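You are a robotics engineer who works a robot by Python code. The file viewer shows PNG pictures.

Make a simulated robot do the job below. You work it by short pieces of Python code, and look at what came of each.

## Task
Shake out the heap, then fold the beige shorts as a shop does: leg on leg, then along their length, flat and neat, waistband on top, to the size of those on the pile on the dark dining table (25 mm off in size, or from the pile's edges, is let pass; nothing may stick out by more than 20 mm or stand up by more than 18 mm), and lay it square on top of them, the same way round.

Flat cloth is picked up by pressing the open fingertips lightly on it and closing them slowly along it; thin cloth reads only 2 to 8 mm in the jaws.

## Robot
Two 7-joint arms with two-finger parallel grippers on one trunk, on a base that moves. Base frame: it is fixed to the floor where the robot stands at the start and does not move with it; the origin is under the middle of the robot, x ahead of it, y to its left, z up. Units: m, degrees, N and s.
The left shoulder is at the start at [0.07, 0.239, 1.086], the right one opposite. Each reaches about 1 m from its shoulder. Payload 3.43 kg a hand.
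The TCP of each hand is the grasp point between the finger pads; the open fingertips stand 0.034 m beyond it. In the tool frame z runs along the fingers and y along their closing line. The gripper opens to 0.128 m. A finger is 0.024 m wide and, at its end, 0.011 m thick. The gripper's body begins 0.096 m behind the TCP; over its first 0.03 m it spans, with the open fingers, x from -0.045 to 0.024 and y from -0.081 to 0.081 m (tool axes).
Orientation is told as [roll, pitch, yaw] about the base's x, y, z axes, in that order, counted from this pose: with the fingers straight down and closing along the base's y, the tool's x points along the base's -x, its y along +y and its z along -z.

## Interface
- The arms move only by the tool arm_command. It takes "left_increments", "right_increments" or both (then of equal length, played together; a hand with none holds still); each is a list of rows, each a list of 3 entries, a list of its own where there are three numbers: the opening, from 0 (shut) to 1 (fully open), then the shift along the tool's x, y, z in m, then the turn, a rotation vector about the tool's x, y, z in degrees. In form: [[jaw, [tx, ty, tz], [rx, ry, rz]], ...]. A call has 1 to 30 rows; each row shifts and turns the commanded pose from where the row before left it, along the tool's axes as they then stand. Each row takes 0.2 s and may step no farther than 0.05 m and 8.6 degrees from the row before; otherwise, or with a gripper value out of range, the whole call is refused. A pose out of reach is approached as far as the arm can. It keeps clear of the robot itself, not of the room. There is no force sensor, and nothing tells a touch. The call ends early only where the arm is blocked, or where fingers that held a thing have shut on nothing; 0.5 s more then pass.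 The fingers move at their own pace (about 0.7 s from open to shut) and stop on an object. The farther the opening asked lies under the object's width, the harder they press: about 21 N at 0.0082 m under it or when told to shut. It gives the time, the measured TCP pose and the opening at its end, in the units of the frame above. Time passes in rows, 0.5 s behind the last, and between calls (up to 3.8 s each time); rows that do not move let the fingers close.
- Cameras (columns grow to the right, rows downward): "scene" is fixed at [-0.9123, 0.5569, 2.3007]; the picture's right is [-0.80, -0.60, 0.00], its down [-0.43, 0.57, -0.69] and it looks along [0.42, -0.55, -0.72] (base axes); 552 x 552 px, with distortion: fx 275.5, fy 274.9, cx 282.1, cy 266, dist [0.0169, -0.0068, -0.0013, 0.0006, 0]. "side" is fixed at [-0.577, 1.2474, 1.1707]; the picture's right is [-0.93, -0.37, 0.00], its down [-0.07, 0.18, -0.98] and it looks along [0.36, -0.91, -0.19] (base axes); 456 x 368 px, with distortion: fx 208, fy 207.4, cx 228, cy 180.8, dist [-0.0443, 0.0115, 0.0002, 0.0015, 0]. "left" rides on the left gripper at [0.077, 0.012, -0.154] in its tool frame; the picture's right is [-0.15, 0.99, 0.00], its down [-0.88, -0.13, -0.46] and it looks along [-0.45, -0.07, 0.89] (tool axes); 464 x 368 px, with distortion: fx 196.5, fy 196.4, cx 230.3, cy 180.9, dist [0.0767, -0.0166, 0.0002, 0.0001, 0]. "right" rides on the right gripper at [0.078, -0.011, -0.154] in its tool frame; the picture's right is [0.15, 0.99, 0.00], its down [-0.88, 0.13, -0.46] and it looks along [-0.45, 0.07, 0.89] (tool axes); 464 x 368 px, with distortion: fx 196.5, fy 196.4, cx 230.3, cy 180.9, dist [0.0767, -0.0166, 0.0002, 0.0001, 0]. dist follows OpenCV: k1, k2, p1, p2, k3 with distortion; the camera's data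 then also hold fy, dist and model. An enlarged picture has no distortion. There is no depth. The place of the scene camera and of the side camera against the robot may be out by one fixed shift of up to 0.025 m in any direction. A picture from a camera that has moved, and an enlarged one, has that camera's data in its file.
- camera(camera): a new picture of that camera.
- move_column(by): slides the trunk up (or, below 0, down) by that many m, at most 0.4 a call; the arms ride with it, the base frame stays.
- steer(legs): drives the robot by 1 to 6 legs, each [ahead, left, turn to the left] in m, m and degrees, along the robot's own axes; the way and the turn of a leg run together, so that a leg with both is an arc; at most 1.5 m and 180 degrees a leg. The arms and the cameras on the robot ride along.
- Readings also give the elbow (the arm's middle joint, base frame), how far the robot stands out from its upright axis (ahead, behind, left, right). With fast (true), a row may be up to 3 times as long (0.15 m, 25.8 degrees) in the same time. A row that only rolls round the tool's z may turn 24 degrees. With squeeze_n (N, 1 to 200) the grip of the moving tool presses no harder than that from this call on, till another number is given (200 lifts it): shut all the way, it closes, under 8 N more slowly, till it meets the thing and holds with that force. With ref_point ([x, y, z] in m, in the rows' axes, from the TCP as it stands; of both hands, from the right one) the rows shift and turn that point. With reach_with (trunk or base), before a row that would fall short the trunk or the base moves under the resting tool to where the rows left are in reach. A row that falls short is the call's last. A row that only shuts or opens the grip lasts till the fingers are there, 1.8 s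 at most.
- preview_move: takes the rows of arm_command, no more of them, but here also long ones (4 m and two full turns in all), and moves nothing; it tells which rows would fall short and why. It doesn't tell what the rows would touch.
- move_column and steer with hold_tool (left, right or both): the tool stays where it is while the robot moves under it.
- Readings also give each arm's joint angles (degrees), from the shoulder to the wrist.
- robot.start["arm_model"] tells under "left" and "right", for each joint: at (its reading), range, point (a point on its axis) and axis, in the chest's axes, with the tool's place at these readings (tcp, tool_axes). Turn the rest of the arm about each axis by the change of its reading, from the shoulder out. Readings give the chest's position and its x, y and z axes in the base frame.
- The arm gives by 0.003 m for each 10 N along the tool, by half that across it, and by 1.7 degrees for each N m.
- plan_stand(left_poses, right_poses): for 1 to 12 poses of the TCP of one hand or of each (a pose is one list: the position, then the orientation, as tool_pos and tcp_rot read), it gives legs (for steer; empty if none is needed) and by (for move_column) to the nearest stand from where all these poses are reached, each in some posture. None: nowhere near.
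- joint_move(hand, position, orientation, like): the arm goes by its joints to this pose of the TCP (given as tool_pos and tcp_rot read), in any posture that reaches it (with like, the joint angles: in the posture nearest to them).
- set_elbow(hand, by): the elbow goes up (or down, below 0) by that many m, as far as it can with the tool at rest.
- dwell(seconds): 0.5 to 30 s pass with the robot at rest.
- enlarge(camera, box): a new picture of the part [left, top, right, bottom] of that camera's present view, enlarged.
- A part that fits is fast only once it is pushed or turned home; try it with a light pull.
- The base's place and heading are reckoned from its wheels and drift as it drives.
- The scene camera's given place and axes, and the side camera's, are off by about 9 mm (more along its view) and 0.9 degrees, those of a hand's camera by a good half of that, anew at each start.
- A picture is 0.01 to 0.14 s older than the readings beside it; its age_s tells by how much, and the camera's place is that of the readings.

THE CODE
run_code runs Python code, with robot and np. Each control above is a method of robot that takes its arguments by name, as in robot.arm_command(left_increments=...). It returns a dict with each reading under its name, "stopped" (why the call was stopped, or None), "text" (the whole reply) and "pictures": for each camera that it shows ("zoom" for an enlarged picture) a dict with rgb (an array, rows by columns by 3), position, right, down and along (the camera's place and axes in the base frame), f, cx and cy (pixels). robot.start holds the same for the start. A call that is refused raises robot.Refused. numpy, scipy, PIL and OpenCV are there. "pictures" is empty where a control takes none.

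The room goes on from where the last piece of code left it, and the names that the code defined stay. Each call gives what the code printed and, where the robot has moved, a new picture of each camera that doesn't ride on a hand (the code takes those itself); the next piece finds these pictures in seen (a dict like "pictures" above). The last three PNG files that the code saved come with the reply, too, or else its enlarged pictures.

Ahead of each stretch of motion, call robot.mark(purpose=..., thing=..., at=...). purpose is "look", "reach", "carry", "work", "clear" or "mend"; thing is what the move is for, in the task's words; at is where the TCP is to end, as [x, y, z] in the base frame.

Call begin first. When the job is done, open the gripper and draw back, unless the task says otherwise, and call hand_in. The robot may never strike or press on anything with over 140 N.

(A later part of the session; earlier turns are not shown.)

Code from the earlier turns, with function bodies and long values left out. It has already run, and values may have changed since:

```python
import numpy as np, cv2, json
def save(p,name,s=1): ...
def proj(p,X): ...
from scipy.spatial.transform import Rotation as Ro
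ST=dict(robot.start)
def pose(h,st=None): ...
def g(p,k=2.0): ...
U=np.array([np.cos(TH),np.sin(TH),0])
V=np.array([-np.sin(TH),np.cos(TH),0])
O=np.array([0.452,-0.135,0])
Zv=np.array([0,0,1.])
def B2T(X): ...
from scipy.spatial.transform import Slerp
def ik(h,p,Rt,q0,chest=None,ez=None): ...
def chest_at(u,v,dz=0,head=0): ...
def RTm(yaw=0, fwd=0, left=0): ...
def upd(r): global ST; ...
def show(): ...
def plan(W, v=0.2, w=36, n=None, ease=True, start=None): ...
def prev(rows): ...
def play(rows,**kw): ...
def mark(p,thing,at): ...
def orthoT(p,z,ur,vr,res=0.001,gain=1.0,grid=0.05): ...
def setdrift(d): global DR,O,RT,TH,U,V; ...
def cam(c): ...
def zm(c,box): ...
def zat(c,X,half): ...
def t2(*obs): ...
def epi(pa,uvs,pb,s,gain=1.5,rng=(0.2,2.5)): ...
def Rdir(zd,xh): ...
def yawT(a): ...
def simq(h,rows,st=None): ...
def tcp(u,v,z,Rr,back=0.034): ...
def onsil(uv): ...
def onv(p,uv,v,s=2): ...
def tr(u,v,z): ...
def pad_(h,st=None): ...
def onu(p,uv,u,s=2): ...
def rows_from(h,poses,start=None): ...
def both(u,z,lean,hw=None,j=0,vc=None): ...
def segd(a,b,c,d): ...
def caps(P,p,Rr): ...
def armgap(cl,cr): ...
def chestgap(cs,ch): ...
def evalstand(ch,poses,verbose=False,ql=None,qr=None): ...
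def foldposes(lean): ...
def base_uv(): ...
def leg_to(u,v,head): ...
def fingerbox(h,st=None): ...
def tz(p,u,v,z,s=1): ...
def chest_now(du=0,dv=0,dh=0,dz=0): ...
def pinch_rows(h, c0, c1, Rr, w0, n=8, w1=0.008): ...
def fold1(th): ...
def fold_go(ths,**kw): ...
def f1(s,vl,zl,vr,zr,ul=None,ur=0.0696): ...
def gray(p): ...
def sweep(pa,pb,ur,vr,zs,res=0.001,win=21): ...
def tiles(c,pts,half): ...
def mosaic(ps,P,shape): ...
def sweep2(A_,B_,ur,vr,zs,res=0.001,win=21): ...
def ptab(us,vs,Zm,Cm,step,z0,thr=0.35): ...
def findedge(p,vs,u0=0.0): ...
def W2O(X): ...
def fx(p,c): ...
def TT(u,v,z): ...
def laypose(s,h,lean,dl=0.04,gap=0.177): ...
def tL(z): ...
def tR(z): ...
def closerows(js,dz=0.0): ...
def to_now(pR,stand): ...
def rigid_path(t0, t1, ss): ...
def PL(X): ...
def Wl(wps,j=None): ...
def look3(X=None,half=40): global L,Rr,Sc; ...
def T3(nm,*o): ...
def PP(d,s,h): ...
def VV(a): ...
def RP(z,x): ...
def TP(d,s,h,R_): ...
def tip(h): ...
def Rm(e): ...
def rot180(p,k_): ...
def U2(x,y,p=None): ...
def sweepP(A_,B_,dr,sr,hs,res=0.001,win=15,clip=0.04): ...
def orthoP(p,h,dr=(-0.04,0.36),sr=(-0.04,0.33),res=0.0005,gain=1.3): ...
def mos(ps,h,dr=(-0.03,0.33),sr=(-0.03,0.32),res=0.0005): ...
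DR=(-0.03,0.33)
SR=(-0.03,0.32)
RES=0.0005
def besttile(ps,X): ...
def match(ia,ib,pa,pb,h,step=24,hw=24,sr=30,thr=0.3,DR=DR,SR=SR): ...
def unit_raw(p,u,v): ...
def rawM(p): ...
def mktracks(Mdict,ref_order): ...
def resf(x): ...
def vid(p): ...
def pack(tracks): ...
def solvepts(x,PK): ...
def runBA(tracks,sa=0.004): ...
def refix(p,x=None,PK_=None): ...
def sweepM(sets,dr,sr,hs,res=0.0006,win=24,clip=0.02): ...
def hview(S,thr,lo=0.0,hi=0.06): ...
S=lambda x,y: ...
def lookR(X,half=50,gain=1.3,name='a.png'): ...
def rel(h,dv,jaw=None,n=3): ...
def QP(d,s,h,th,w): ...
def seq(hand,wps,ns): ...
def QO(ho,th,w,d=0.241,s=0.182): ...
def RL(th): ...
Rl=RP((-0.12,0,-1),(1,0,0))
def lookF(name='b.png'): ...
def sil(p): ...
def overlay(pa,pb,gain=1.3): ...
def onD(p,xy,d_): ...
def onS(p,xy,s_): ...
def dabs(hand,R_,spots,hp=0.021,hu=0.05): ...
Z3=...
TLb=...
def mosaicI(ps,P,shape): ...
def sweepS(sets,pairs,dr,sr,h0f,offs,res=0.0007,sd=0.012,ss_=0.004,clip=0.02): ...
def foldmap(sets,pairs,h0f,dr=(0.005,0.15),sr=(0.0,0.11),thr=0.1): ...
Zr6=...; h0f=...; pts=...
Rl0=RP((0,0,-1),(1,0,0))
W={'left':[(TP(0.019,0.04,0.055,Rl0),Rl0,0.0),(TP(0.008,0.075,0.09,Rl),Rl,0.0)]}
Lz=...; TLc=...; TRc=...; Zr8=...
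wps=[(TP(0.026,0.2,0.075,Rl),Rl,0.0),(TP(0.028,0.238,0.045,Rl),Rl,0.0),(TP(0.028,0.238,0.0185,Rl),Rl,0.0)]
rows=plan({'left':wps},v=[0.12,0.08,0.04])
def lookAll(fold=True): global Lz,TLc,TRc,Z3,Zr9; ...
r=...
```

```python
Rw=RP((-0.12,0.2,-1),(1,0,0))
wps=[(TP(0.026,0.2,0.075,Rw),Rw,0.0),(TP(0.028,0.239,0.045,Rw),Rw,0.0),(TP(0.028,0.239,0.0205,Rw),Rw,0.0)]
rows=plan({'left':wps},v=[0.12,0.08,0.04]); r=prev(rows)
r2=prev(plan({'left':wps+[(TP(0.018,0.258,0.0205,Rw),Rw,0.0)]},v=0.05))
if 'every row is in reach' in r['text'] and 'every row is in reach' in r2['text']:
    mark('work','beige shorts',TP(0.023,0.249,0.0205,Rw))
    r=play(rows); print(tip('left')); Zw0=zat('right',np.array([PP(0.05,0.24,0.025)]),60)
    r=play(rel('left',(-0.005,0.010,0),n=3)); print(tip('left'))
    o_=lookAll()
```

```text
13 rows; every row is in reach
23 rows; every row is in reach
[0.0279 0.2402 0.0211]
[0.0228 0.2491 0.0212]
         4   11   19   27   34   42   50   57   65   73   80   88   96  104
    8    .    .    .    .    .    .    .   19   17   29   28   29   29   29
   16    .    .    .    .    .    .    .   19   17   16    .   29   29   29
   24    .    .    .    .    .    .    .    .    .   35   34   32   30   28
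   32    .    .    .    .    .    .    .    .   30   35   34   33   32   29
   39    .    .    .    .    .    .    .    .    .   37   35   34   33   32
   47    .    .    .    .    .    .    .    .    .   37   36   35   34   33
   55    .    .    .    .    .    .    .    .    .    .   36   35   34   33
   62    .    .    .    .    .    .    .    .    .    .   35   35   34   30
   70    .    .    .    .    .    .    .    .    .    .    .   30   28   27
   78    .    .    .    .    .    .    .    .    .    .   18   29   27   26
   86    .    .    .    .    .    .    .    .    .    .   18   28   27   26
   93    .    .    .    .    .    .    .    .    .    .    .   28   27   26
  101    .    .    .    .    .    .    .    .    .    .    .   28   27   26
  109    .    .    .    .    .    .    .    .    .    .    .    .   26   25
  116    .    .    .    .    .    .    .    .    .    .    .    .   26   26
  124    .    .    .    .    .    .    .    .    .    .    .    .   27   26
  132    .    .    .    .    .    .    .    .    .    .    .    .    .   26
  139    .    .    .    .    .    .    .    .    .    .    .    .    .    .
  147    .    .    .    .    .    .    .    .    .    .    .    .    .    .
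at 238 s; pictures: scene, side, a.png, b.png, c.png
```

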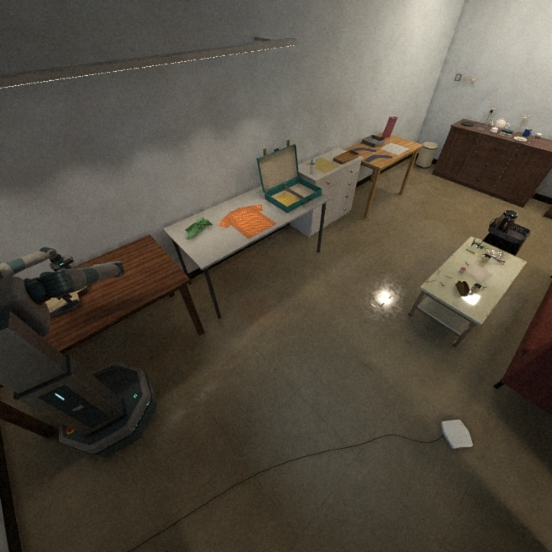

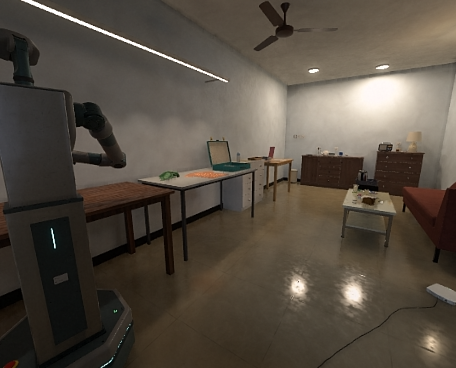

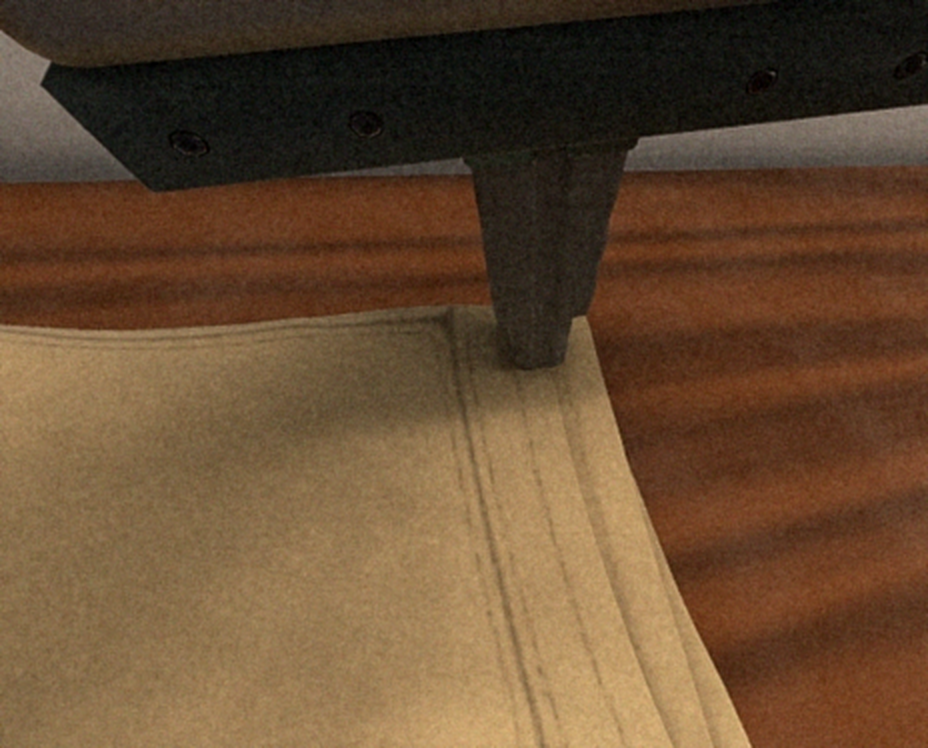

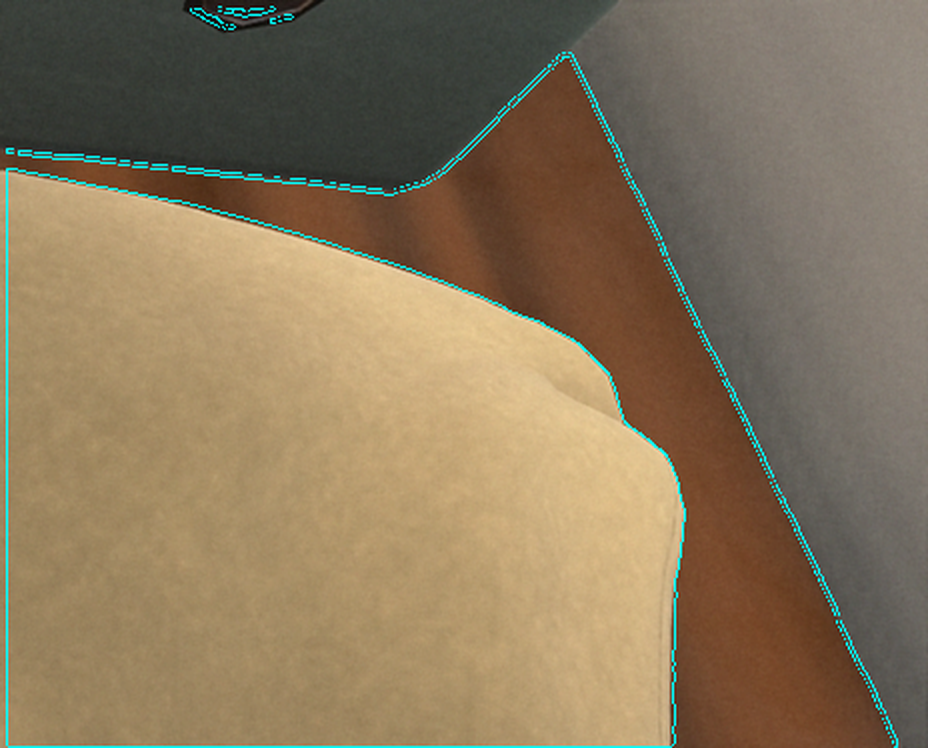

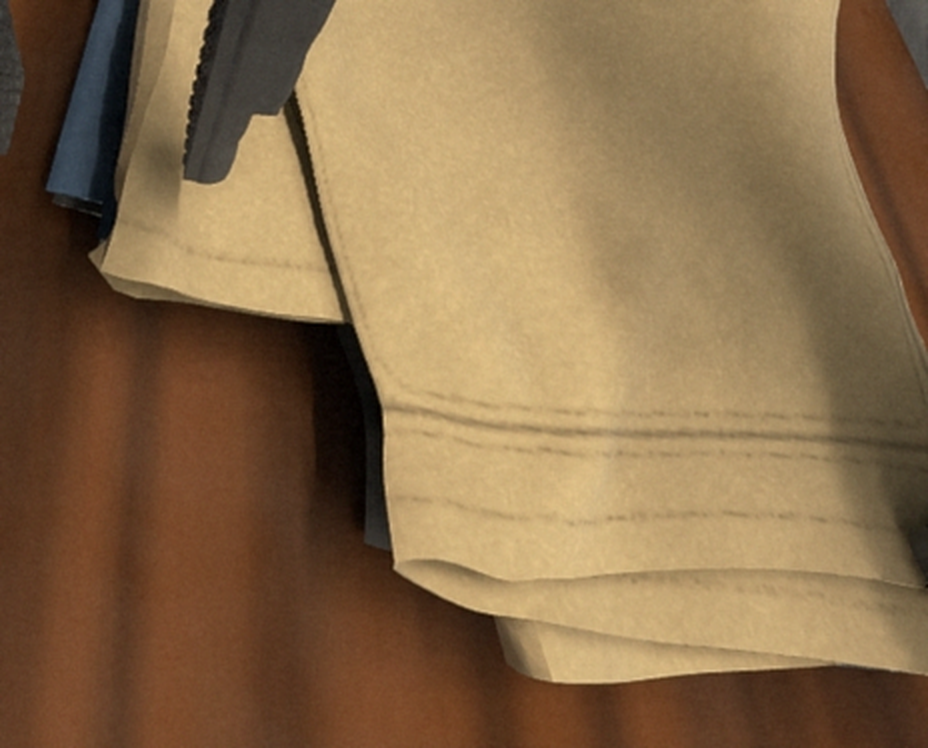

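```python
Zw1=zat('right',np.array([PP(0.05,0.24,0.025)]),60)
save(np.hstack([rot180(Zw0,1.4),rot180(Zw1,1.4)]),'a.png',1)
def flow(pa,pb,h,dr,sr,step=30,thr=0.3):
    ia,ib=mos([pa],h,dr,sr),mos([pb],h,dr,sr)
    mm=match(ia,ib,[pa],[pb],h,step=step,hw=22,sr=26,thr=thr,DR=dr,SR=sr); tb={}
    for A,B,m,(i,j,y,x) in mm: tb.setdefault(i,[]).append('%3d:(%4.1f,%4.1f)'%(round((sr[0]+j*RES)*1000),y*RES*1000,x*RES*1000))
    for i in tb: print('%3d'%round((dr[0]+i*RES)*1000),' '.join(tb[i]))
flow(Zr8,Zr9,0.035,(-0.02,0.17),(-0.02,0.17))
print(); flow(Zw0,Zw1,0.025,(-0.02,0.2),(0.1,0.31))
```

```text
4  19:(-0.4, 0.6)  34:( 0.0, 0.2)
 19  19:( 0.2, 0.2)  34:( 0.1, 0.1)
 34  34:(-0.3,-0.2)  49:(-1.1,-0.5)
 49  19:(-0.0, 0.2)  34:(-0.5,-0.1)  49:(-1.6,-0.8)  64:(-2.3,-1.0)  79:(-3.0,-0.9)
 64  19:( 0.0, 0.5)  34:(-0.4, 0.0)  49:(-0.6,-0.0)  64:(-1.9,-0.6)  79:(-2.9,-0.6)
 79  19:( 0.1, 0.6)  34:(-0.1, 0.7)  49:(-0.5, 0.4)  64:(-1.5, 0.0)  79:(-2.2, 0.1)
 94  19:( 0.0, 0.6)  34:(-0.1, 0.7)  49:(-0.2, 1.0)  64:(-1.0, 0.6)  79:(-1.7, 0.5)
109  34:(-0.3, 0.5)  49:(-0.1, 1.1)  64:(-0.3, 1.0)  79:(-0.9, 0.8)  94:(-1.2, 1.0)
124  94:(-0.9, 1.0)

109 244:(-0.7, 2.1)
124 244:(-0.4, 1.7)
139 244:(-0.1, 1.2)
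154 244:( 0.3, 0.6) 259:( 0.1, 0.6)
at 238 s; pictures: a.png
```

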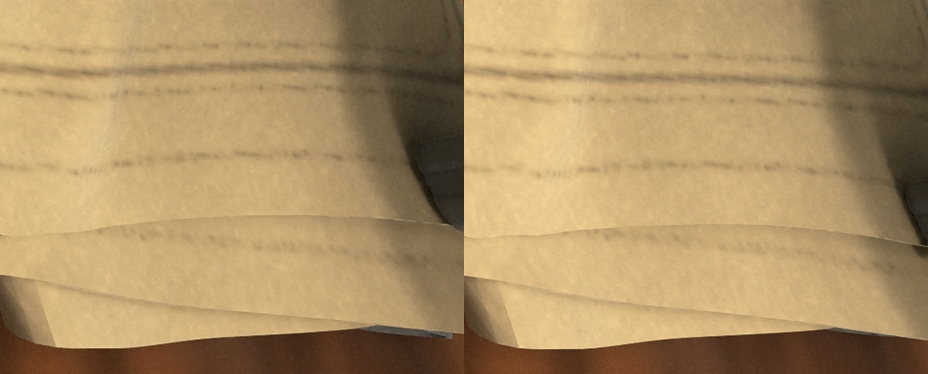

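```python
r=play(rel('left',(-0.003,0.010,0),n=3)); print(tip('left'))
Zr10=lookF(); save(overlay(Zr8,Zr10),'b.png',2)
Lz=zm('left',[60,0,464,290]); save(rot180(Lz,1.6),'a.png',2)
flow(Zr8,Zr10,0.035,(-0.02,0.17),(-0.02,0.17))
Z3=zm('right',[0,0,260,200]); save(rot180(Z3,1.3),'c.png',2)
```

```text
[0.0194 0.2595 0.021 ]
  4  34:(-0.5,-0.1)
 19  19:(-0.0,-0.0)  34:(-0.6, 0.0)
 34  34:(-1.2,-0.1)
 49  19:(-0.5,-0.0)  34:(-2.0,-0.5)  49:(-3.1,-0.6)  64:(-4.5,-0.7)  79:(-5.8,-0.9)
 64  19:(-0.4, 0.6)  34:(-1.5, 0.2)  49:(-2.3,-0.2)  64:(-3.7, 0.0)  79:(-5.4,-0.1)
 79  19:(-0.2, 0.9)  34:(-0.5, 1.0)  49:(-1.4, 0.9)  64:(-3.3, 0.5)  79:(-3.9, 1.0)
 94  19:(-0.5, 0.7)  34:(-0.5, 0.9)  49:(-0.5, 1.4)  64:(-0.9, 1.3)  79:(-3.1, 1.3)
109  34:(-0.7, 1.0)  49:(-0.5, 1.4)  64:(-0.5, 1.6)  79:(-1.1, 1.5)  94:(-1.6, 1.5)
124  94:(-1.1, 1.5)
at 239 s; pictures: scene, side, b.png, a.png, c.png
```

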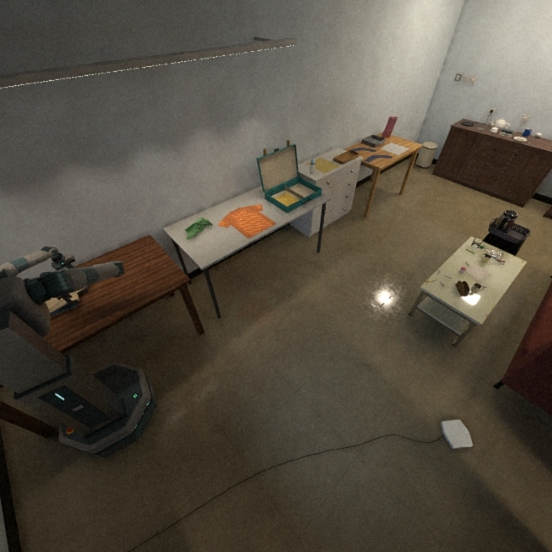

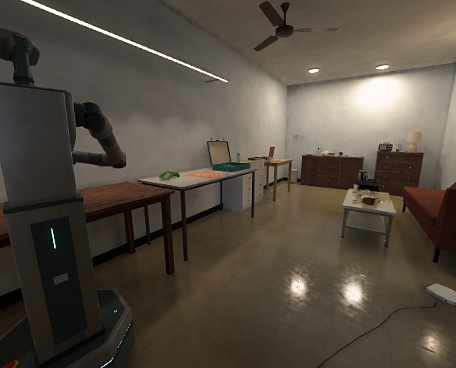

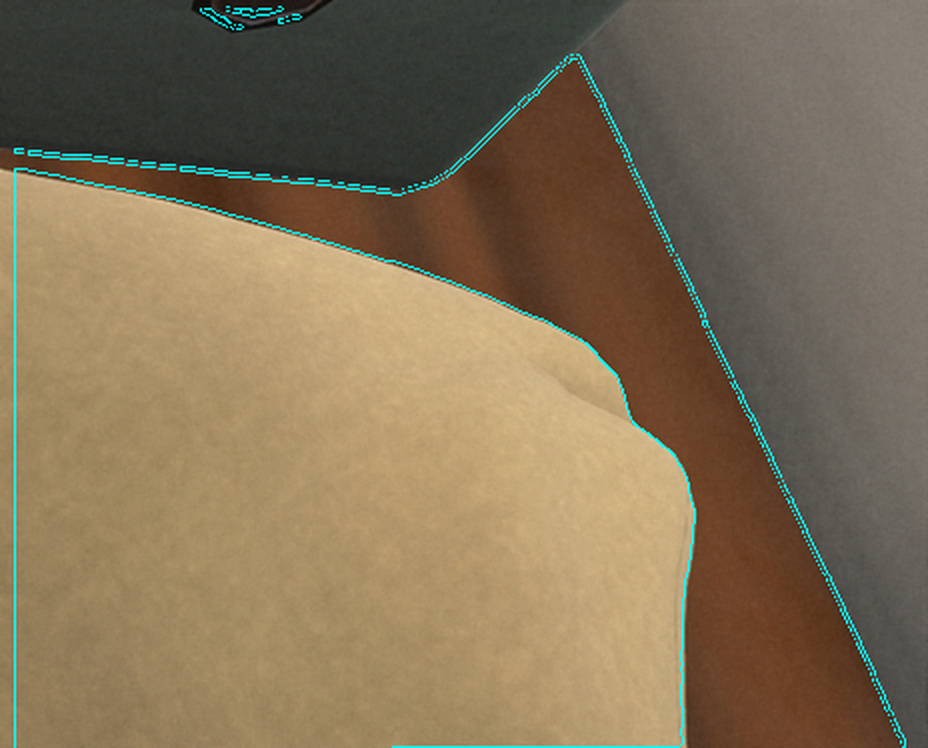

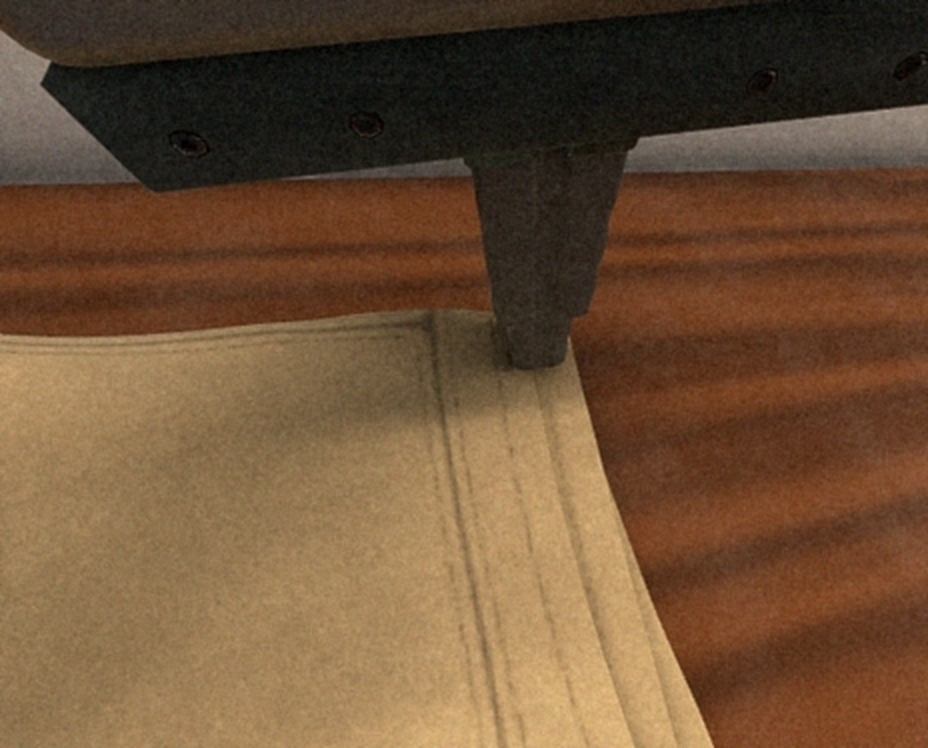

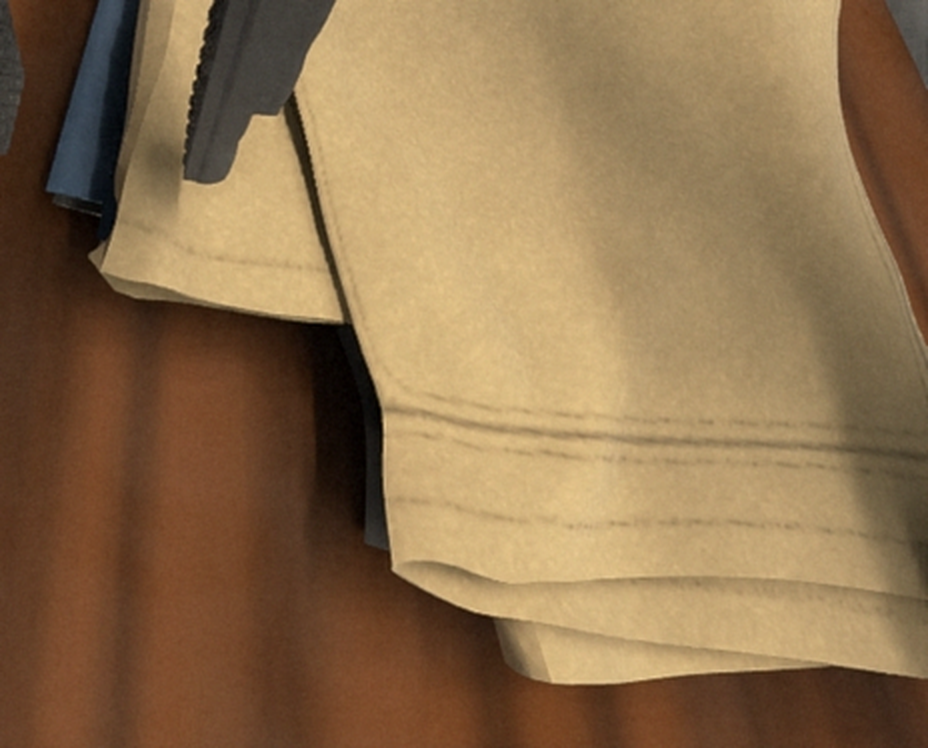

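```python
def wallfit(A_,B_,vr,zr,us_):
    vv,zz=np.meshgrid(np.arange(vr[0],vr[1],0.002),np.arange(zr[0],zr[1],0.002)); out=[]
    for u_ in us_:
        P=O+u_*U+vv.reshape(-1,1)*V+zz.reshape(-1,1)*Zv; I=[]
        for p in (A_,B_):
            uv=proj(p,P).astype(np.float32); a=np.log(gray(p)+10)
            im=cv2.remap(a,uv[:,0].reshape(vv.shape),uv[:,1].reshape(vv.shape),cv2.INTER_LINEAR,borderMode=cv2.BORDER_REPLICATE)
            I.append(cv2.GaussianBlur(im,(0,0),3)-cv2.GaussianBlur(im,(0,0),15))
        out.append(float((I[0]*I[1]).sum()/np.sqrt((I[0]**2).sum()*(I[1]**2).sum())))
    return np.array(out)
Sf=cam('scene');Sd=cam('side')
# floor-wall junction from the fixed cameras
Zs=zm('scene',[170,230,250,310]); save(g(Zs,2.5),'a.png',1.6)
Zd=zm('side',[60,190,220,320]); save(g(Zd,2.5),'b.png',2)
```

```text
at 239 s; pictures: a.png, b.png
```

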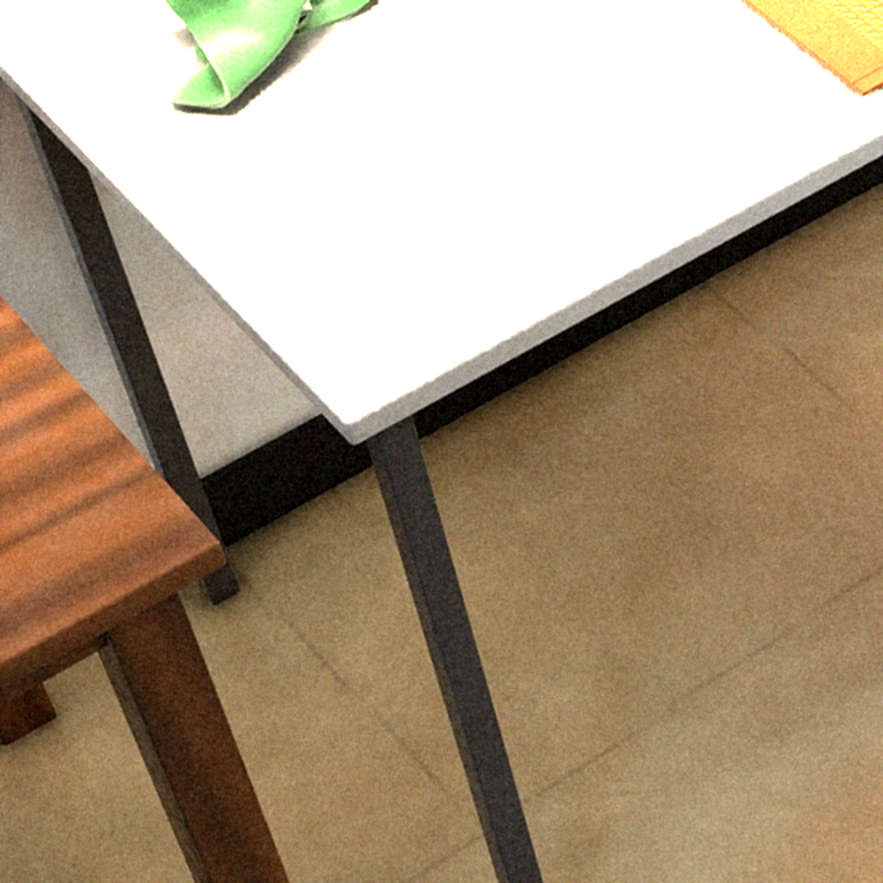

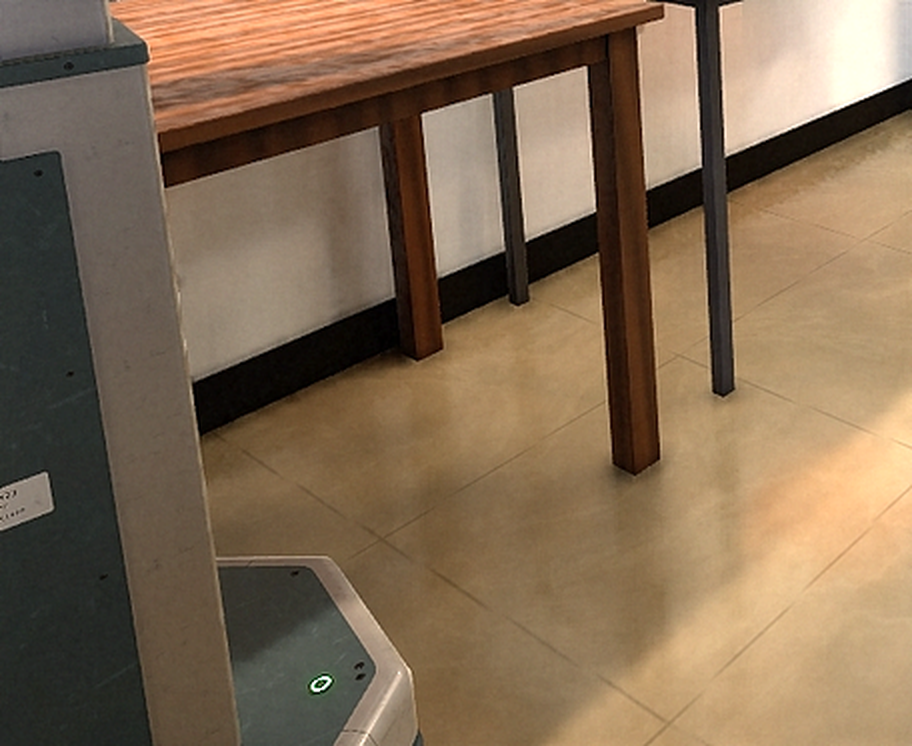

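```python
print([tz(Zs,x,y,0,1.6) for x,y in ((226,547),(368,469),(880,190))],[tz(Zd,x,y,0,2) for x,y in ((203,434),(398,347),(650,231),(905,123))])
print('dark table far leg',tz(Zd,418,360,0,2),tz(Zs,55,717,0,1.6))
print('pile far edge u', [B2T(PP(0,s_,0)).round(3) for s_ in (0,0.2,0.27)])
# left: pinch centre fold near the waist, closing along d, camera on the +v side
Rp=RP((0.0,0.2,-1),(0,-1,0))
Rq=RP((-0.45,0.55,-0.7),(0,-1,0))
wl=[(TP(0.02,0.258,0.06,Rw),Rw,0.0),(TP(0.012,0.235,0.07,Rp),Rp,0.45),(TP(0.008,0.235,0.018,Rp),Rp,0.45),(TP(0.03,0.22,0.09,Rp),Rp,0.0),(TP(0.08,0.175,0.14,Rq),Rq,0.0)]
rows=plan({'left':wl},v=0.15); prev(rows); print([o[:3] for o in simq('left',rows['left'])][-8::7])
Rh=RP((-0.1,-0.55,-0.83),(-1,0,0))
wr=[(TP(0.25,0.26,0.10,RL(10)),RL(10),0.3),(TP(0.06,0.33,0.09,Rh),Rh,0.3),(TP(0.05,0.205,0.016,Rh),Rh,0.3)]
rows=plan({'right':wr},v=0.15); o=simq('right',rows['right']); print(o[-1]); prev(rows)
```

```text
[array([ 0.7017, -0.224 ,  0.    ]), array([ 0.6952, -0.3866,  0.    ]), array([ 0.666 , -1.0423,  0.    ])] [array([0.7085, 0.3903, 0.    ]), array([0.6895, 0.0538, 0.    ]), array([ 0.6699, -0.5674,  0.    ]), array([ 0.5894, -1.5104,  0.    ])]
dark table far leg [0.6152 0.0605 0.    ] [0.6227 0.0084 0.    ]
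pile far edge u [array([0.615, 0.821, 0.783]), array([0.59 , 0.623, 0.783]), array([0.582, 0.553, 0.783])]
25 rows; left hand would fall short: row 9, 10, 11, 12, 13, 14, 15, 16 (row 9: joint 7 at its end (1 is at the shoulder); short by 0.003 m and 7.0 degrees; another posture of the arm reaches the last pose; with reach_with the robot looks for a place from which the rows are in reach)
[(array([  96.4,   -8.2, -139. ,   71.2,  -90. ,   27.9, -169. ]), 0.0292, 21.0), (array([  91.6,   17.4, -121.2,  102.3, -149.9,   34.4, -149.6]), 0.0, 0.0)]
(array([ 54.8,  28.4, -64.5,  66.5, -91.6,  64.4,  21.4]), 0.0, 0.0, array([0.17, 0.39, 1.08]))
23 rows; every row is in reach
at 239 s; pictures: scene, side
```

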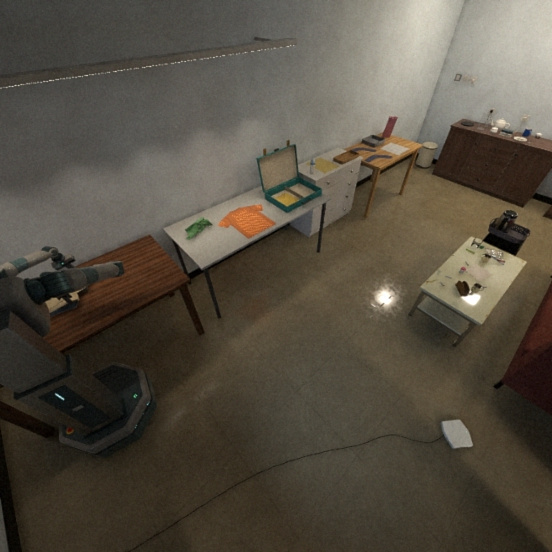

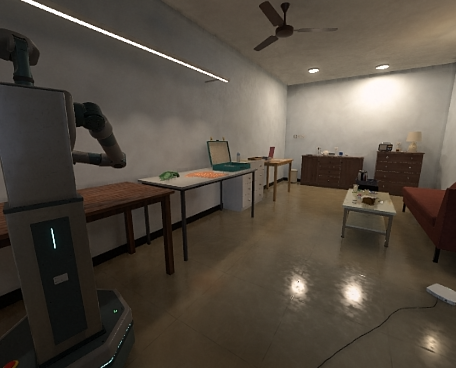

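```python
Rp=RP((-0.03,0.2,-1),(0,1,0))
Rq=RP((-0.45,0.45,-0.77),(0,1,0))
wl=[(TP(0.02,0.259,0.055,Rw),Rw,0.0),(TP(0.0,0.235,0.075,Rp),Rp,0.45)]
rest=[(TP(0.0,0.237,0.018,Rp),Rp,0.45),(TP(0.022,0.237,0.018,Rp),Rp,0.0),(TP(0.04,0.225,0.09,Rp),Rp,0.0),(TP(0.09,0.175,0.14,Rq),Rq,0.0)]
r2=prev(plan({'left':wl+rest},v=0.15))
rows=plan({'left':wl},v=[0.06,0.1],w=40); r=prev(rows)
if 'every row is in reach' in r['text'] and 'every row is in reach' in r2['text']:
    mark('mend','beige shorts',rest[1][0])
    r=play(rows); show(); print(tip('left'))
    Lz=zm('left',[100,20,400,270]); save(rot180(Lz,1.6),'a.png',2)
    Lz1=zat('left',np.array([PP(0.02,0.26,0.025)]),50); save(rot180(Lz1,1.7),'b.png',2)
    save(orthoP(Lz,0.025,gain=1.5),'c.png')
```

```text
25 rows; left hand would fall short: row 15, 16 (row 15: the arm is stretched; short by 0.005 m and 2.0 degrees; another posture of the arm reaches the last pose; with reach_with the robot looks for a place from which the rows are in reach)
16 rows; every row is in reach
at 239 s; pictures: scene, side
```

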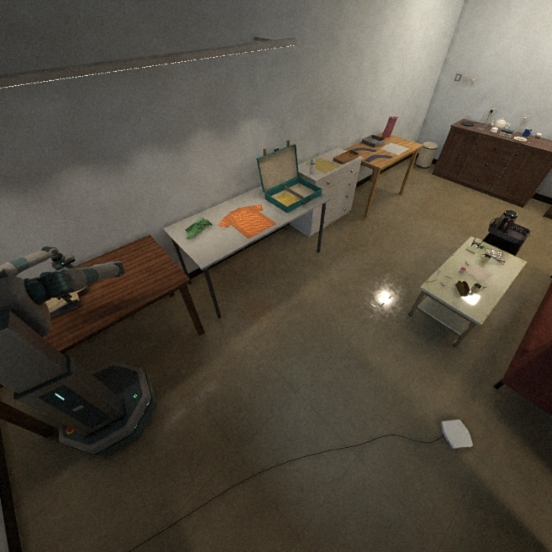

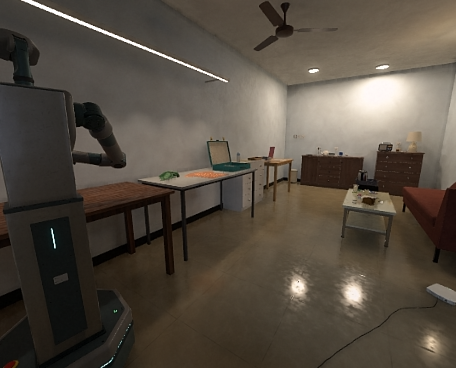

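```python
Rp=RP((-0.0,0.40,-1),(0,1,0))
wl=[(TP(0.02,0.259,0.055,Rw),Rw,0.0),(TP(0.0,0.225,0.075,Rp),Rp,0.45)]
rest=[(TP(-0.003,0.239,0.018,Rp),Rp,0.45),(TP(0.022,0.239,0.018,Rp),Rp,0.0),(TP(0.04,0.225,0.09,Rp),Rp,0.0),(TP(0.09,0.175,0.14,Rq),Rq,0.0)]
r2=prev(plan({'left':wl+rest},v=0.15))
rows=plan({'left':wl},v=[0.06,0.1],w=40); r=prev(rows)
if 'every row is in reach' in r['text'] and 'every row is in reach' in r2['text']:
    mark('mend','beige shorts',rest[1][0])
    r=play(rows); show(); print(tip('left'))
    Lz=zm('left',[100,20,400,270]); save(rot180(Lz,1.6),'a.png',2)
    Lz1=zat('left',np.array([PP(0.02,0.26,0.025)]),50); save(rot180(Lz1,1.7),'b.png',2)
    save(orthoP(Lz,0.025,gain=1.5),'c.png')
```

```text
25 rows; left hand would fall short: row 18 (row 18: joint 4 at its end (1 is at the shoulder); short by 0.019 m and 0.0 degrees; another posture of the arm reaches the last pose; with reach_with the robot looks for a place from which the rows are in reach)
16 rows; every row is in reach
at 239 s; pictures: scene, side
```

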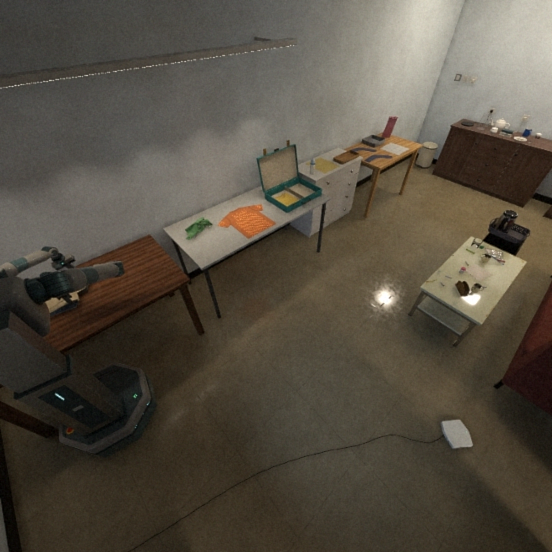

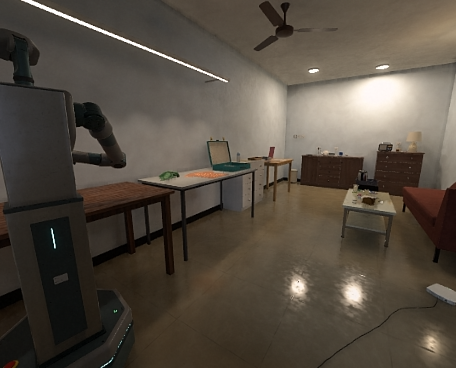

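```python
Rp=RP((-0.0,0.25,-1),(0,1,0))
pl=[(TP(0.0,0.225,0.075,Rp),Rp),(TP(-0.003,0.239,0.018,Rp),Rp),(TP(0.04,0.225,0.09,Rp),Rp),(TP(0.09,0.175,0.14,Rq),Rq),(TP(0.09,0.175,0.14,Rq),Rq),(TP(0.09,0.175,0.14,Rq),Rq)]
pr=[pose('right')]*3+[(TP(0.25,0.28,0.10,RL(10)),RL(10)),(TP(0.06,0.33,0.09,Rh),Rh),(TP(0.05,0.205,0.016,Rh),Rh)]
ql=np.array(ST['left_joint angles']); ql[6]+=90; qr=np.array(ST['right_joint angles'])
for du,dv,dh,dz in ((0,0,0,0),(0,0,0,-0.08),(0,0,0,-0.12),(0,-0.12,0,0),(0,-0.25,0,0),(0,-0.25,6,-0.05)):
    print((du,dv,dh,dz),evalstand(chest_now(du,dv,dh,dz),list(zip(pl,pr)),verbose=(dz==-0.08 or dv==-0.25 and dh==0),ql=ql,qr=qr))
```

```text
(0, 0, 0, 0) (0.0115, np.float64(0.012), np.float64(0.196))
[ 82.2 -10.3 -89.6  31.1 -85.3  74.4 -45.5] 0.0 0.0 | [  48.8   30.6  -64.3  133.4 -127.6  112.   169. ] 0.0018 0.9 gap 0.133 0.189
[ 77.7 -20.  -89.8  10.1 -84.3  70.9 -57.5] 0.0023 0.8 | [  48.8   30.6  -64.3  133.4 -127.6  112.   169. ] 0.0018 0.9 gap 0.081 0.189
[ 83.9  -3.  -91.6  51.4 -86.4  73.2 -31.9] 0.0 0.0 | [  48.8   30.6  -64.3  133.4 -127.6  112.   169. ] 0.0018 0.9 gap 0.095 0.189
[  75.6   19.7  -84.1  105.7 -131.7   67.    -2.7] 0.0 0.0 | [  54.    42.   -54.8  127.8 -115.8  108.8  156.1] 0.0 0.0 gap 0.078 0.251
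[  75.6   19.7  -84.1  105.7 -131.7   67.    -2.7] 0.0 0.0 | [ 54.4  36.5 -39.1  74.1 -95.4  89.9  20.9] 0.0 0.0 gap 0.13 0.307
[  75.6   19.7  -84.1  105.7 -131.7   67.    -2.7] 0.0 0.0 | [  50.5   26.3  -43.9   74.3 -103.5   81.5   26.9] 0.0 0.0 gap 0.012 0.295
(0, 0, 0, -0.08) (0.0023, np.float64(0.012), np.float64(0.189))
(0, 0, 0, -0.12) (0.0073, np.float64(0.012), np.float64(0.183))
(0, -0.12, 0, 0) (0.0023, np.float64(0.012), np.float64(0.177))
[ 77.4  26.  -95.1  72.5 -88.3  65.7 -40.4] 0.0 0.0 | [  37.8   -1.5  -73.9  109.8 -151.2  112.   169. ] 0.0087 4.0 gap 0.133 0.161
[ 73.   22.1 -95.9  65.6 -89.5  62.  -43.3] 0.0 0.0 | [  37.8   -1.5  -73.9  109.8 -151.2  112.   169. ] 0.0087 4.0 gap 0.135 0.161
[ 78.7  30.  -95.9  83.8 -90.8  65.5 -32.4] 0.0 0.0 | [  37.8   -1.5  -73.9  109.8 -151.2  112.   169. ] 0.0087 4.0 gap 0.095 0.161
[  65.3   53.2  -85.5  120.6 -132.8   50.4  -15.6] 0.0 0.0 | [  48.4   10.8  -68.9  116.8 -134.7  112.   169. ] 0.0065 3.2 gap 0.079 0.207
[  65.3   53.2  -85.5  120.6 -132.8   50.4  -15.6] 0.0 0.0 | [  50.    21.6  -53.3   85.  -108.5   75.6   43.3] 0.0 0.0 gap 0.13 0.277
[  65.3   53.2  -85.5  120.6 -132.8   50.4  -15.6] 0.0 0.0 | [  48.7    6.8  -58.6   69.6 -116.2   67.1   42.6] 0.0 0.0 gap 0.012 0.235
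(0, -0.25, 0, 0) (0.0087, np.float64(0.012), np.float64(0.161))
(0, -0.25, 6, -0.05) (0.0229, np.float64(0.012), np.float64(0.16))
at 239 s; pictures: none, as the robot has not moved
```

```python
Rp=RP((-0.0,0.2,-1),(0,1,0))
Rp0=Slerp([0,1],Ro.from_matrix([Rw,Rp]))([0.35]).as_matrix()[0]
Rr1=Slerp([0,1],Ro.from_matrix([pose('right')[1],Rh]))([0.35]).as_matrix()[0]
W={'left':[(TP(0.02,0.259,0.055,Rw),Rw,0.0),(TP(0.012,0.235,0.08,Rp0),Rp0,0.2)],'right':[(TP(0.29,0.18,0.07,pose('right')[1]),None,0.35),(TP(0.25,0.18,0.10,Rr1),Rr1,0.3)]}
rows=plan(W,v=[0.06,0.1],w=40); r=prev(rows)
if 'every row is in reach' in r['text']:
    mark('mend','beige shorts',TP(0.022,0.239,0.018,Rp))
    r=play(rows)
    lg=leg_to(-0.129,0.62,-12); print(lg)
    r=upd(robot.steer(legs=[lg],hold_tool='left')); show(); print(tip('left'),tip('right'),base_uv())
    Sd=zat('side',np.array([PP(0.15,0.14,0.03)]),32); save(g(Sd,2.0),'b.png',2)
    Lz=zm('left',[60,0,420,290]); save(rot180(Lz,1.6),'a.png',2)
```

```text
8 rows; every row is in reach
[0.05537884182511783, -0.25824238719385784, 0.0]
left uvz [0.5726 0.5951 0.8967] xyz [1.1314, 0.3246, 0.8967] [-10.8, 1.5, 12.8] w 0.026 q [80.5, 28.7, -99.3, 83.3, -96.1, 64.3, -87.4]
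right uvz [0.3364 0.4023 0.9156] xyz [0.861, 0.1837, 0.9156] [-20.0, -2.4, 101.5] w 0.0389 q [54.2, 40.4, -73.6, 128.6, -129.1, 84.3, 136.6]
t 247.8 base [0.4513, 0.485, -23.7] chest [0.4555, 0.4845, 1.2902] stopped None
[0.0116 0.2353 0.0803] [0.2155 0.4428 0.1007] (np.float64(-0.12587464453472505), np.float64(0.6142363257438106), np.float64(-12.0))
at 248 s; pictures: scene, side, b.png, a.png
```

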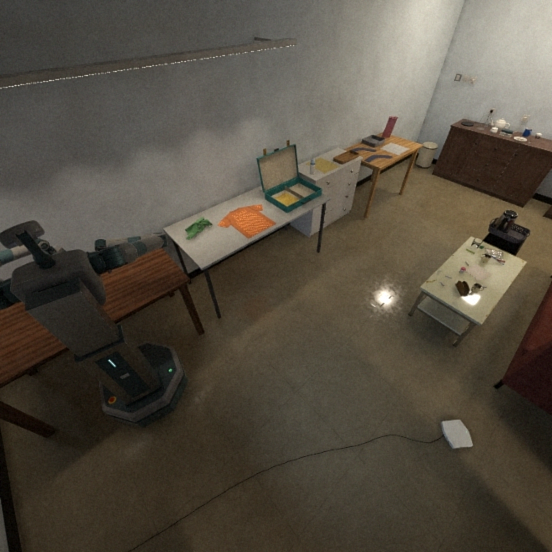

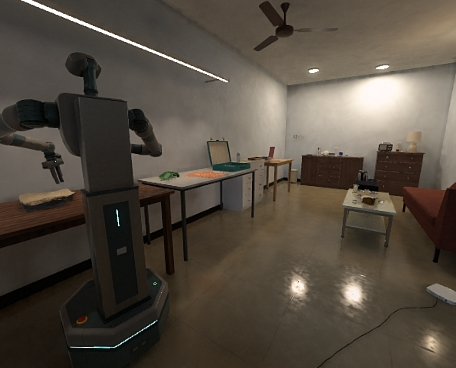

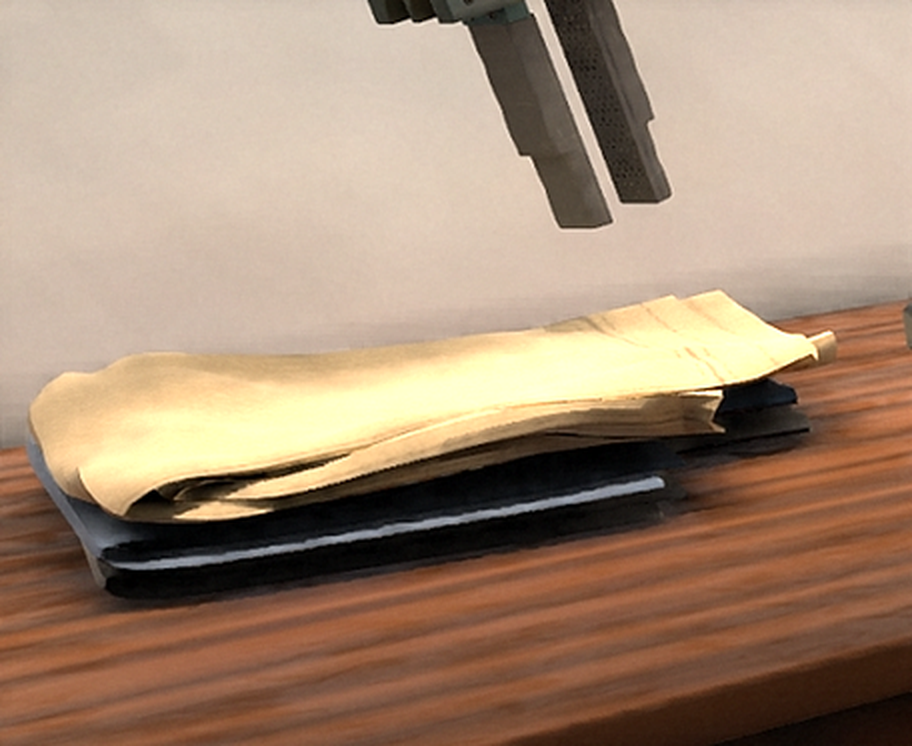

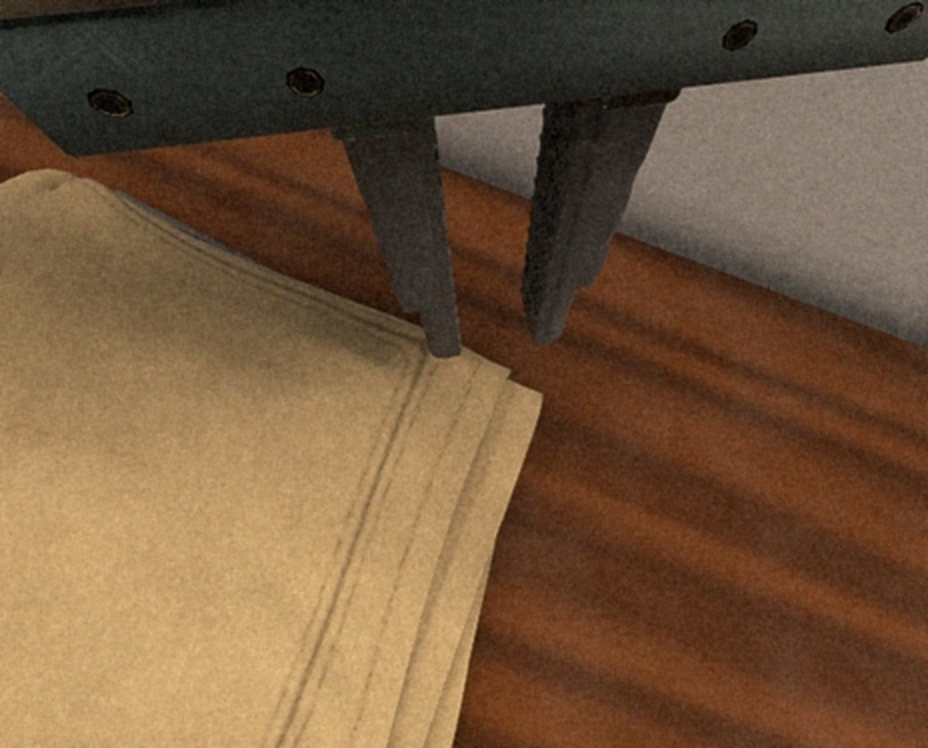

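```python
pts2=[np.array([PP(d_,s_,0.025)]) for d_ in (0.04,0.11,0.18) for s_ in (0.08,0.15,0.22)]
TLd=tiles('left',pts2,42)
ia,ib=mos(TLb,0.027),mos(TLd,0.027)
mm=match(ia,ib,TLb,TLd,0.027,step=36,thr=0.22,sr=36)
tb={}
for A,B,m,(i,j,y,x) in mm: tb.setdefault(i,[]).append('%3d:(%4.1f,%4.1f)'%(round((SR[0]+j*RES)*1000),y*RES*1000,x*RES*1000))
for i in tb: print('%3d'%round((DR[0]+i*RES)*1000),' '.join(tb[i]))
Sz1=zat('side',np.array([PP(0.08,0.06,0.035)]),14); save(g(Sz1,1.8),'a.png',2)
Sz2=zat('side',np.array([PP(0.27,0.06,0.02)]),14); save(g(Sz2,2.2),'b.png',2)
Sz3=zat('side',np.array([PP(0.22,0.22,0.02)]),14); save(g(Sz3,2.2),'c.png',2)
print(PL(Sd['position']))
for nm,xy,d_ in (('hump',(145,352),0.05),('crest',(70,372),0.04),('far edge mid',(340,350),0.04),('waist top',(672,296),0.005),('waist2',(721,291),0.005),('hem2',(663,483),0.3105),('blue waist',(797,400),0.193),('near fold',(100,553),0.273)):
    print(nm,onD(Sd,(xy[0]/2,xy[1]/2),d_))
```

```text
18 198:(-2.3, 4.4) 252:(-0.0,-0.1) 270:( 0.5,-1.4)
 72 144:(-3.1, 1.2) 288:( 4.5, 0.8)
 90 162:(-3.0, 1.4)
108 108:(-1.9,-0.1) 144:(-1.8,-0.6)
126 108:(-1.8,-0.0) 126:(-2.1, 0.1) 144:(-1.9,-0.5)
144 126:(-1.6,-0.2) 144:(-1.6,-0.3) 162:(-1.5,-0.8)
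162  90:(16.9,-14.0) 108:(-1.4,-0.5) 126:(-1.4,-0.3) 144:(-1.4,-0.2) 162:(-1.2,-0.7) 234:(15.0, 3.4) 252:(14.5,-14.0)
180 126:(-1.4,-0.2) 144:(-1.3,-0.1) 234:( 3.5,-12.2)
198 108:(12.6,-1.0) 216:(-12.6,-0.5)
[ 1.9148 -0.117   0.3858]
hump [0.05   0.0398 0.0416]
crest [0.04  0.014 0.035]
far edge mid [0.04   0.1106 0.0269]
waist top [0.005  0.2545 0.0238]
waist2 [0.005  0.2765 0.0226]
hem2 [ 0.3105  0.1807 -0.0068]
blue waist [ 0.193   0.2624 -0.0046]
near fold [ 0.273  -0.0042 -0.0015]
at 248 s; pictures: a.png, b.png, c.png
```

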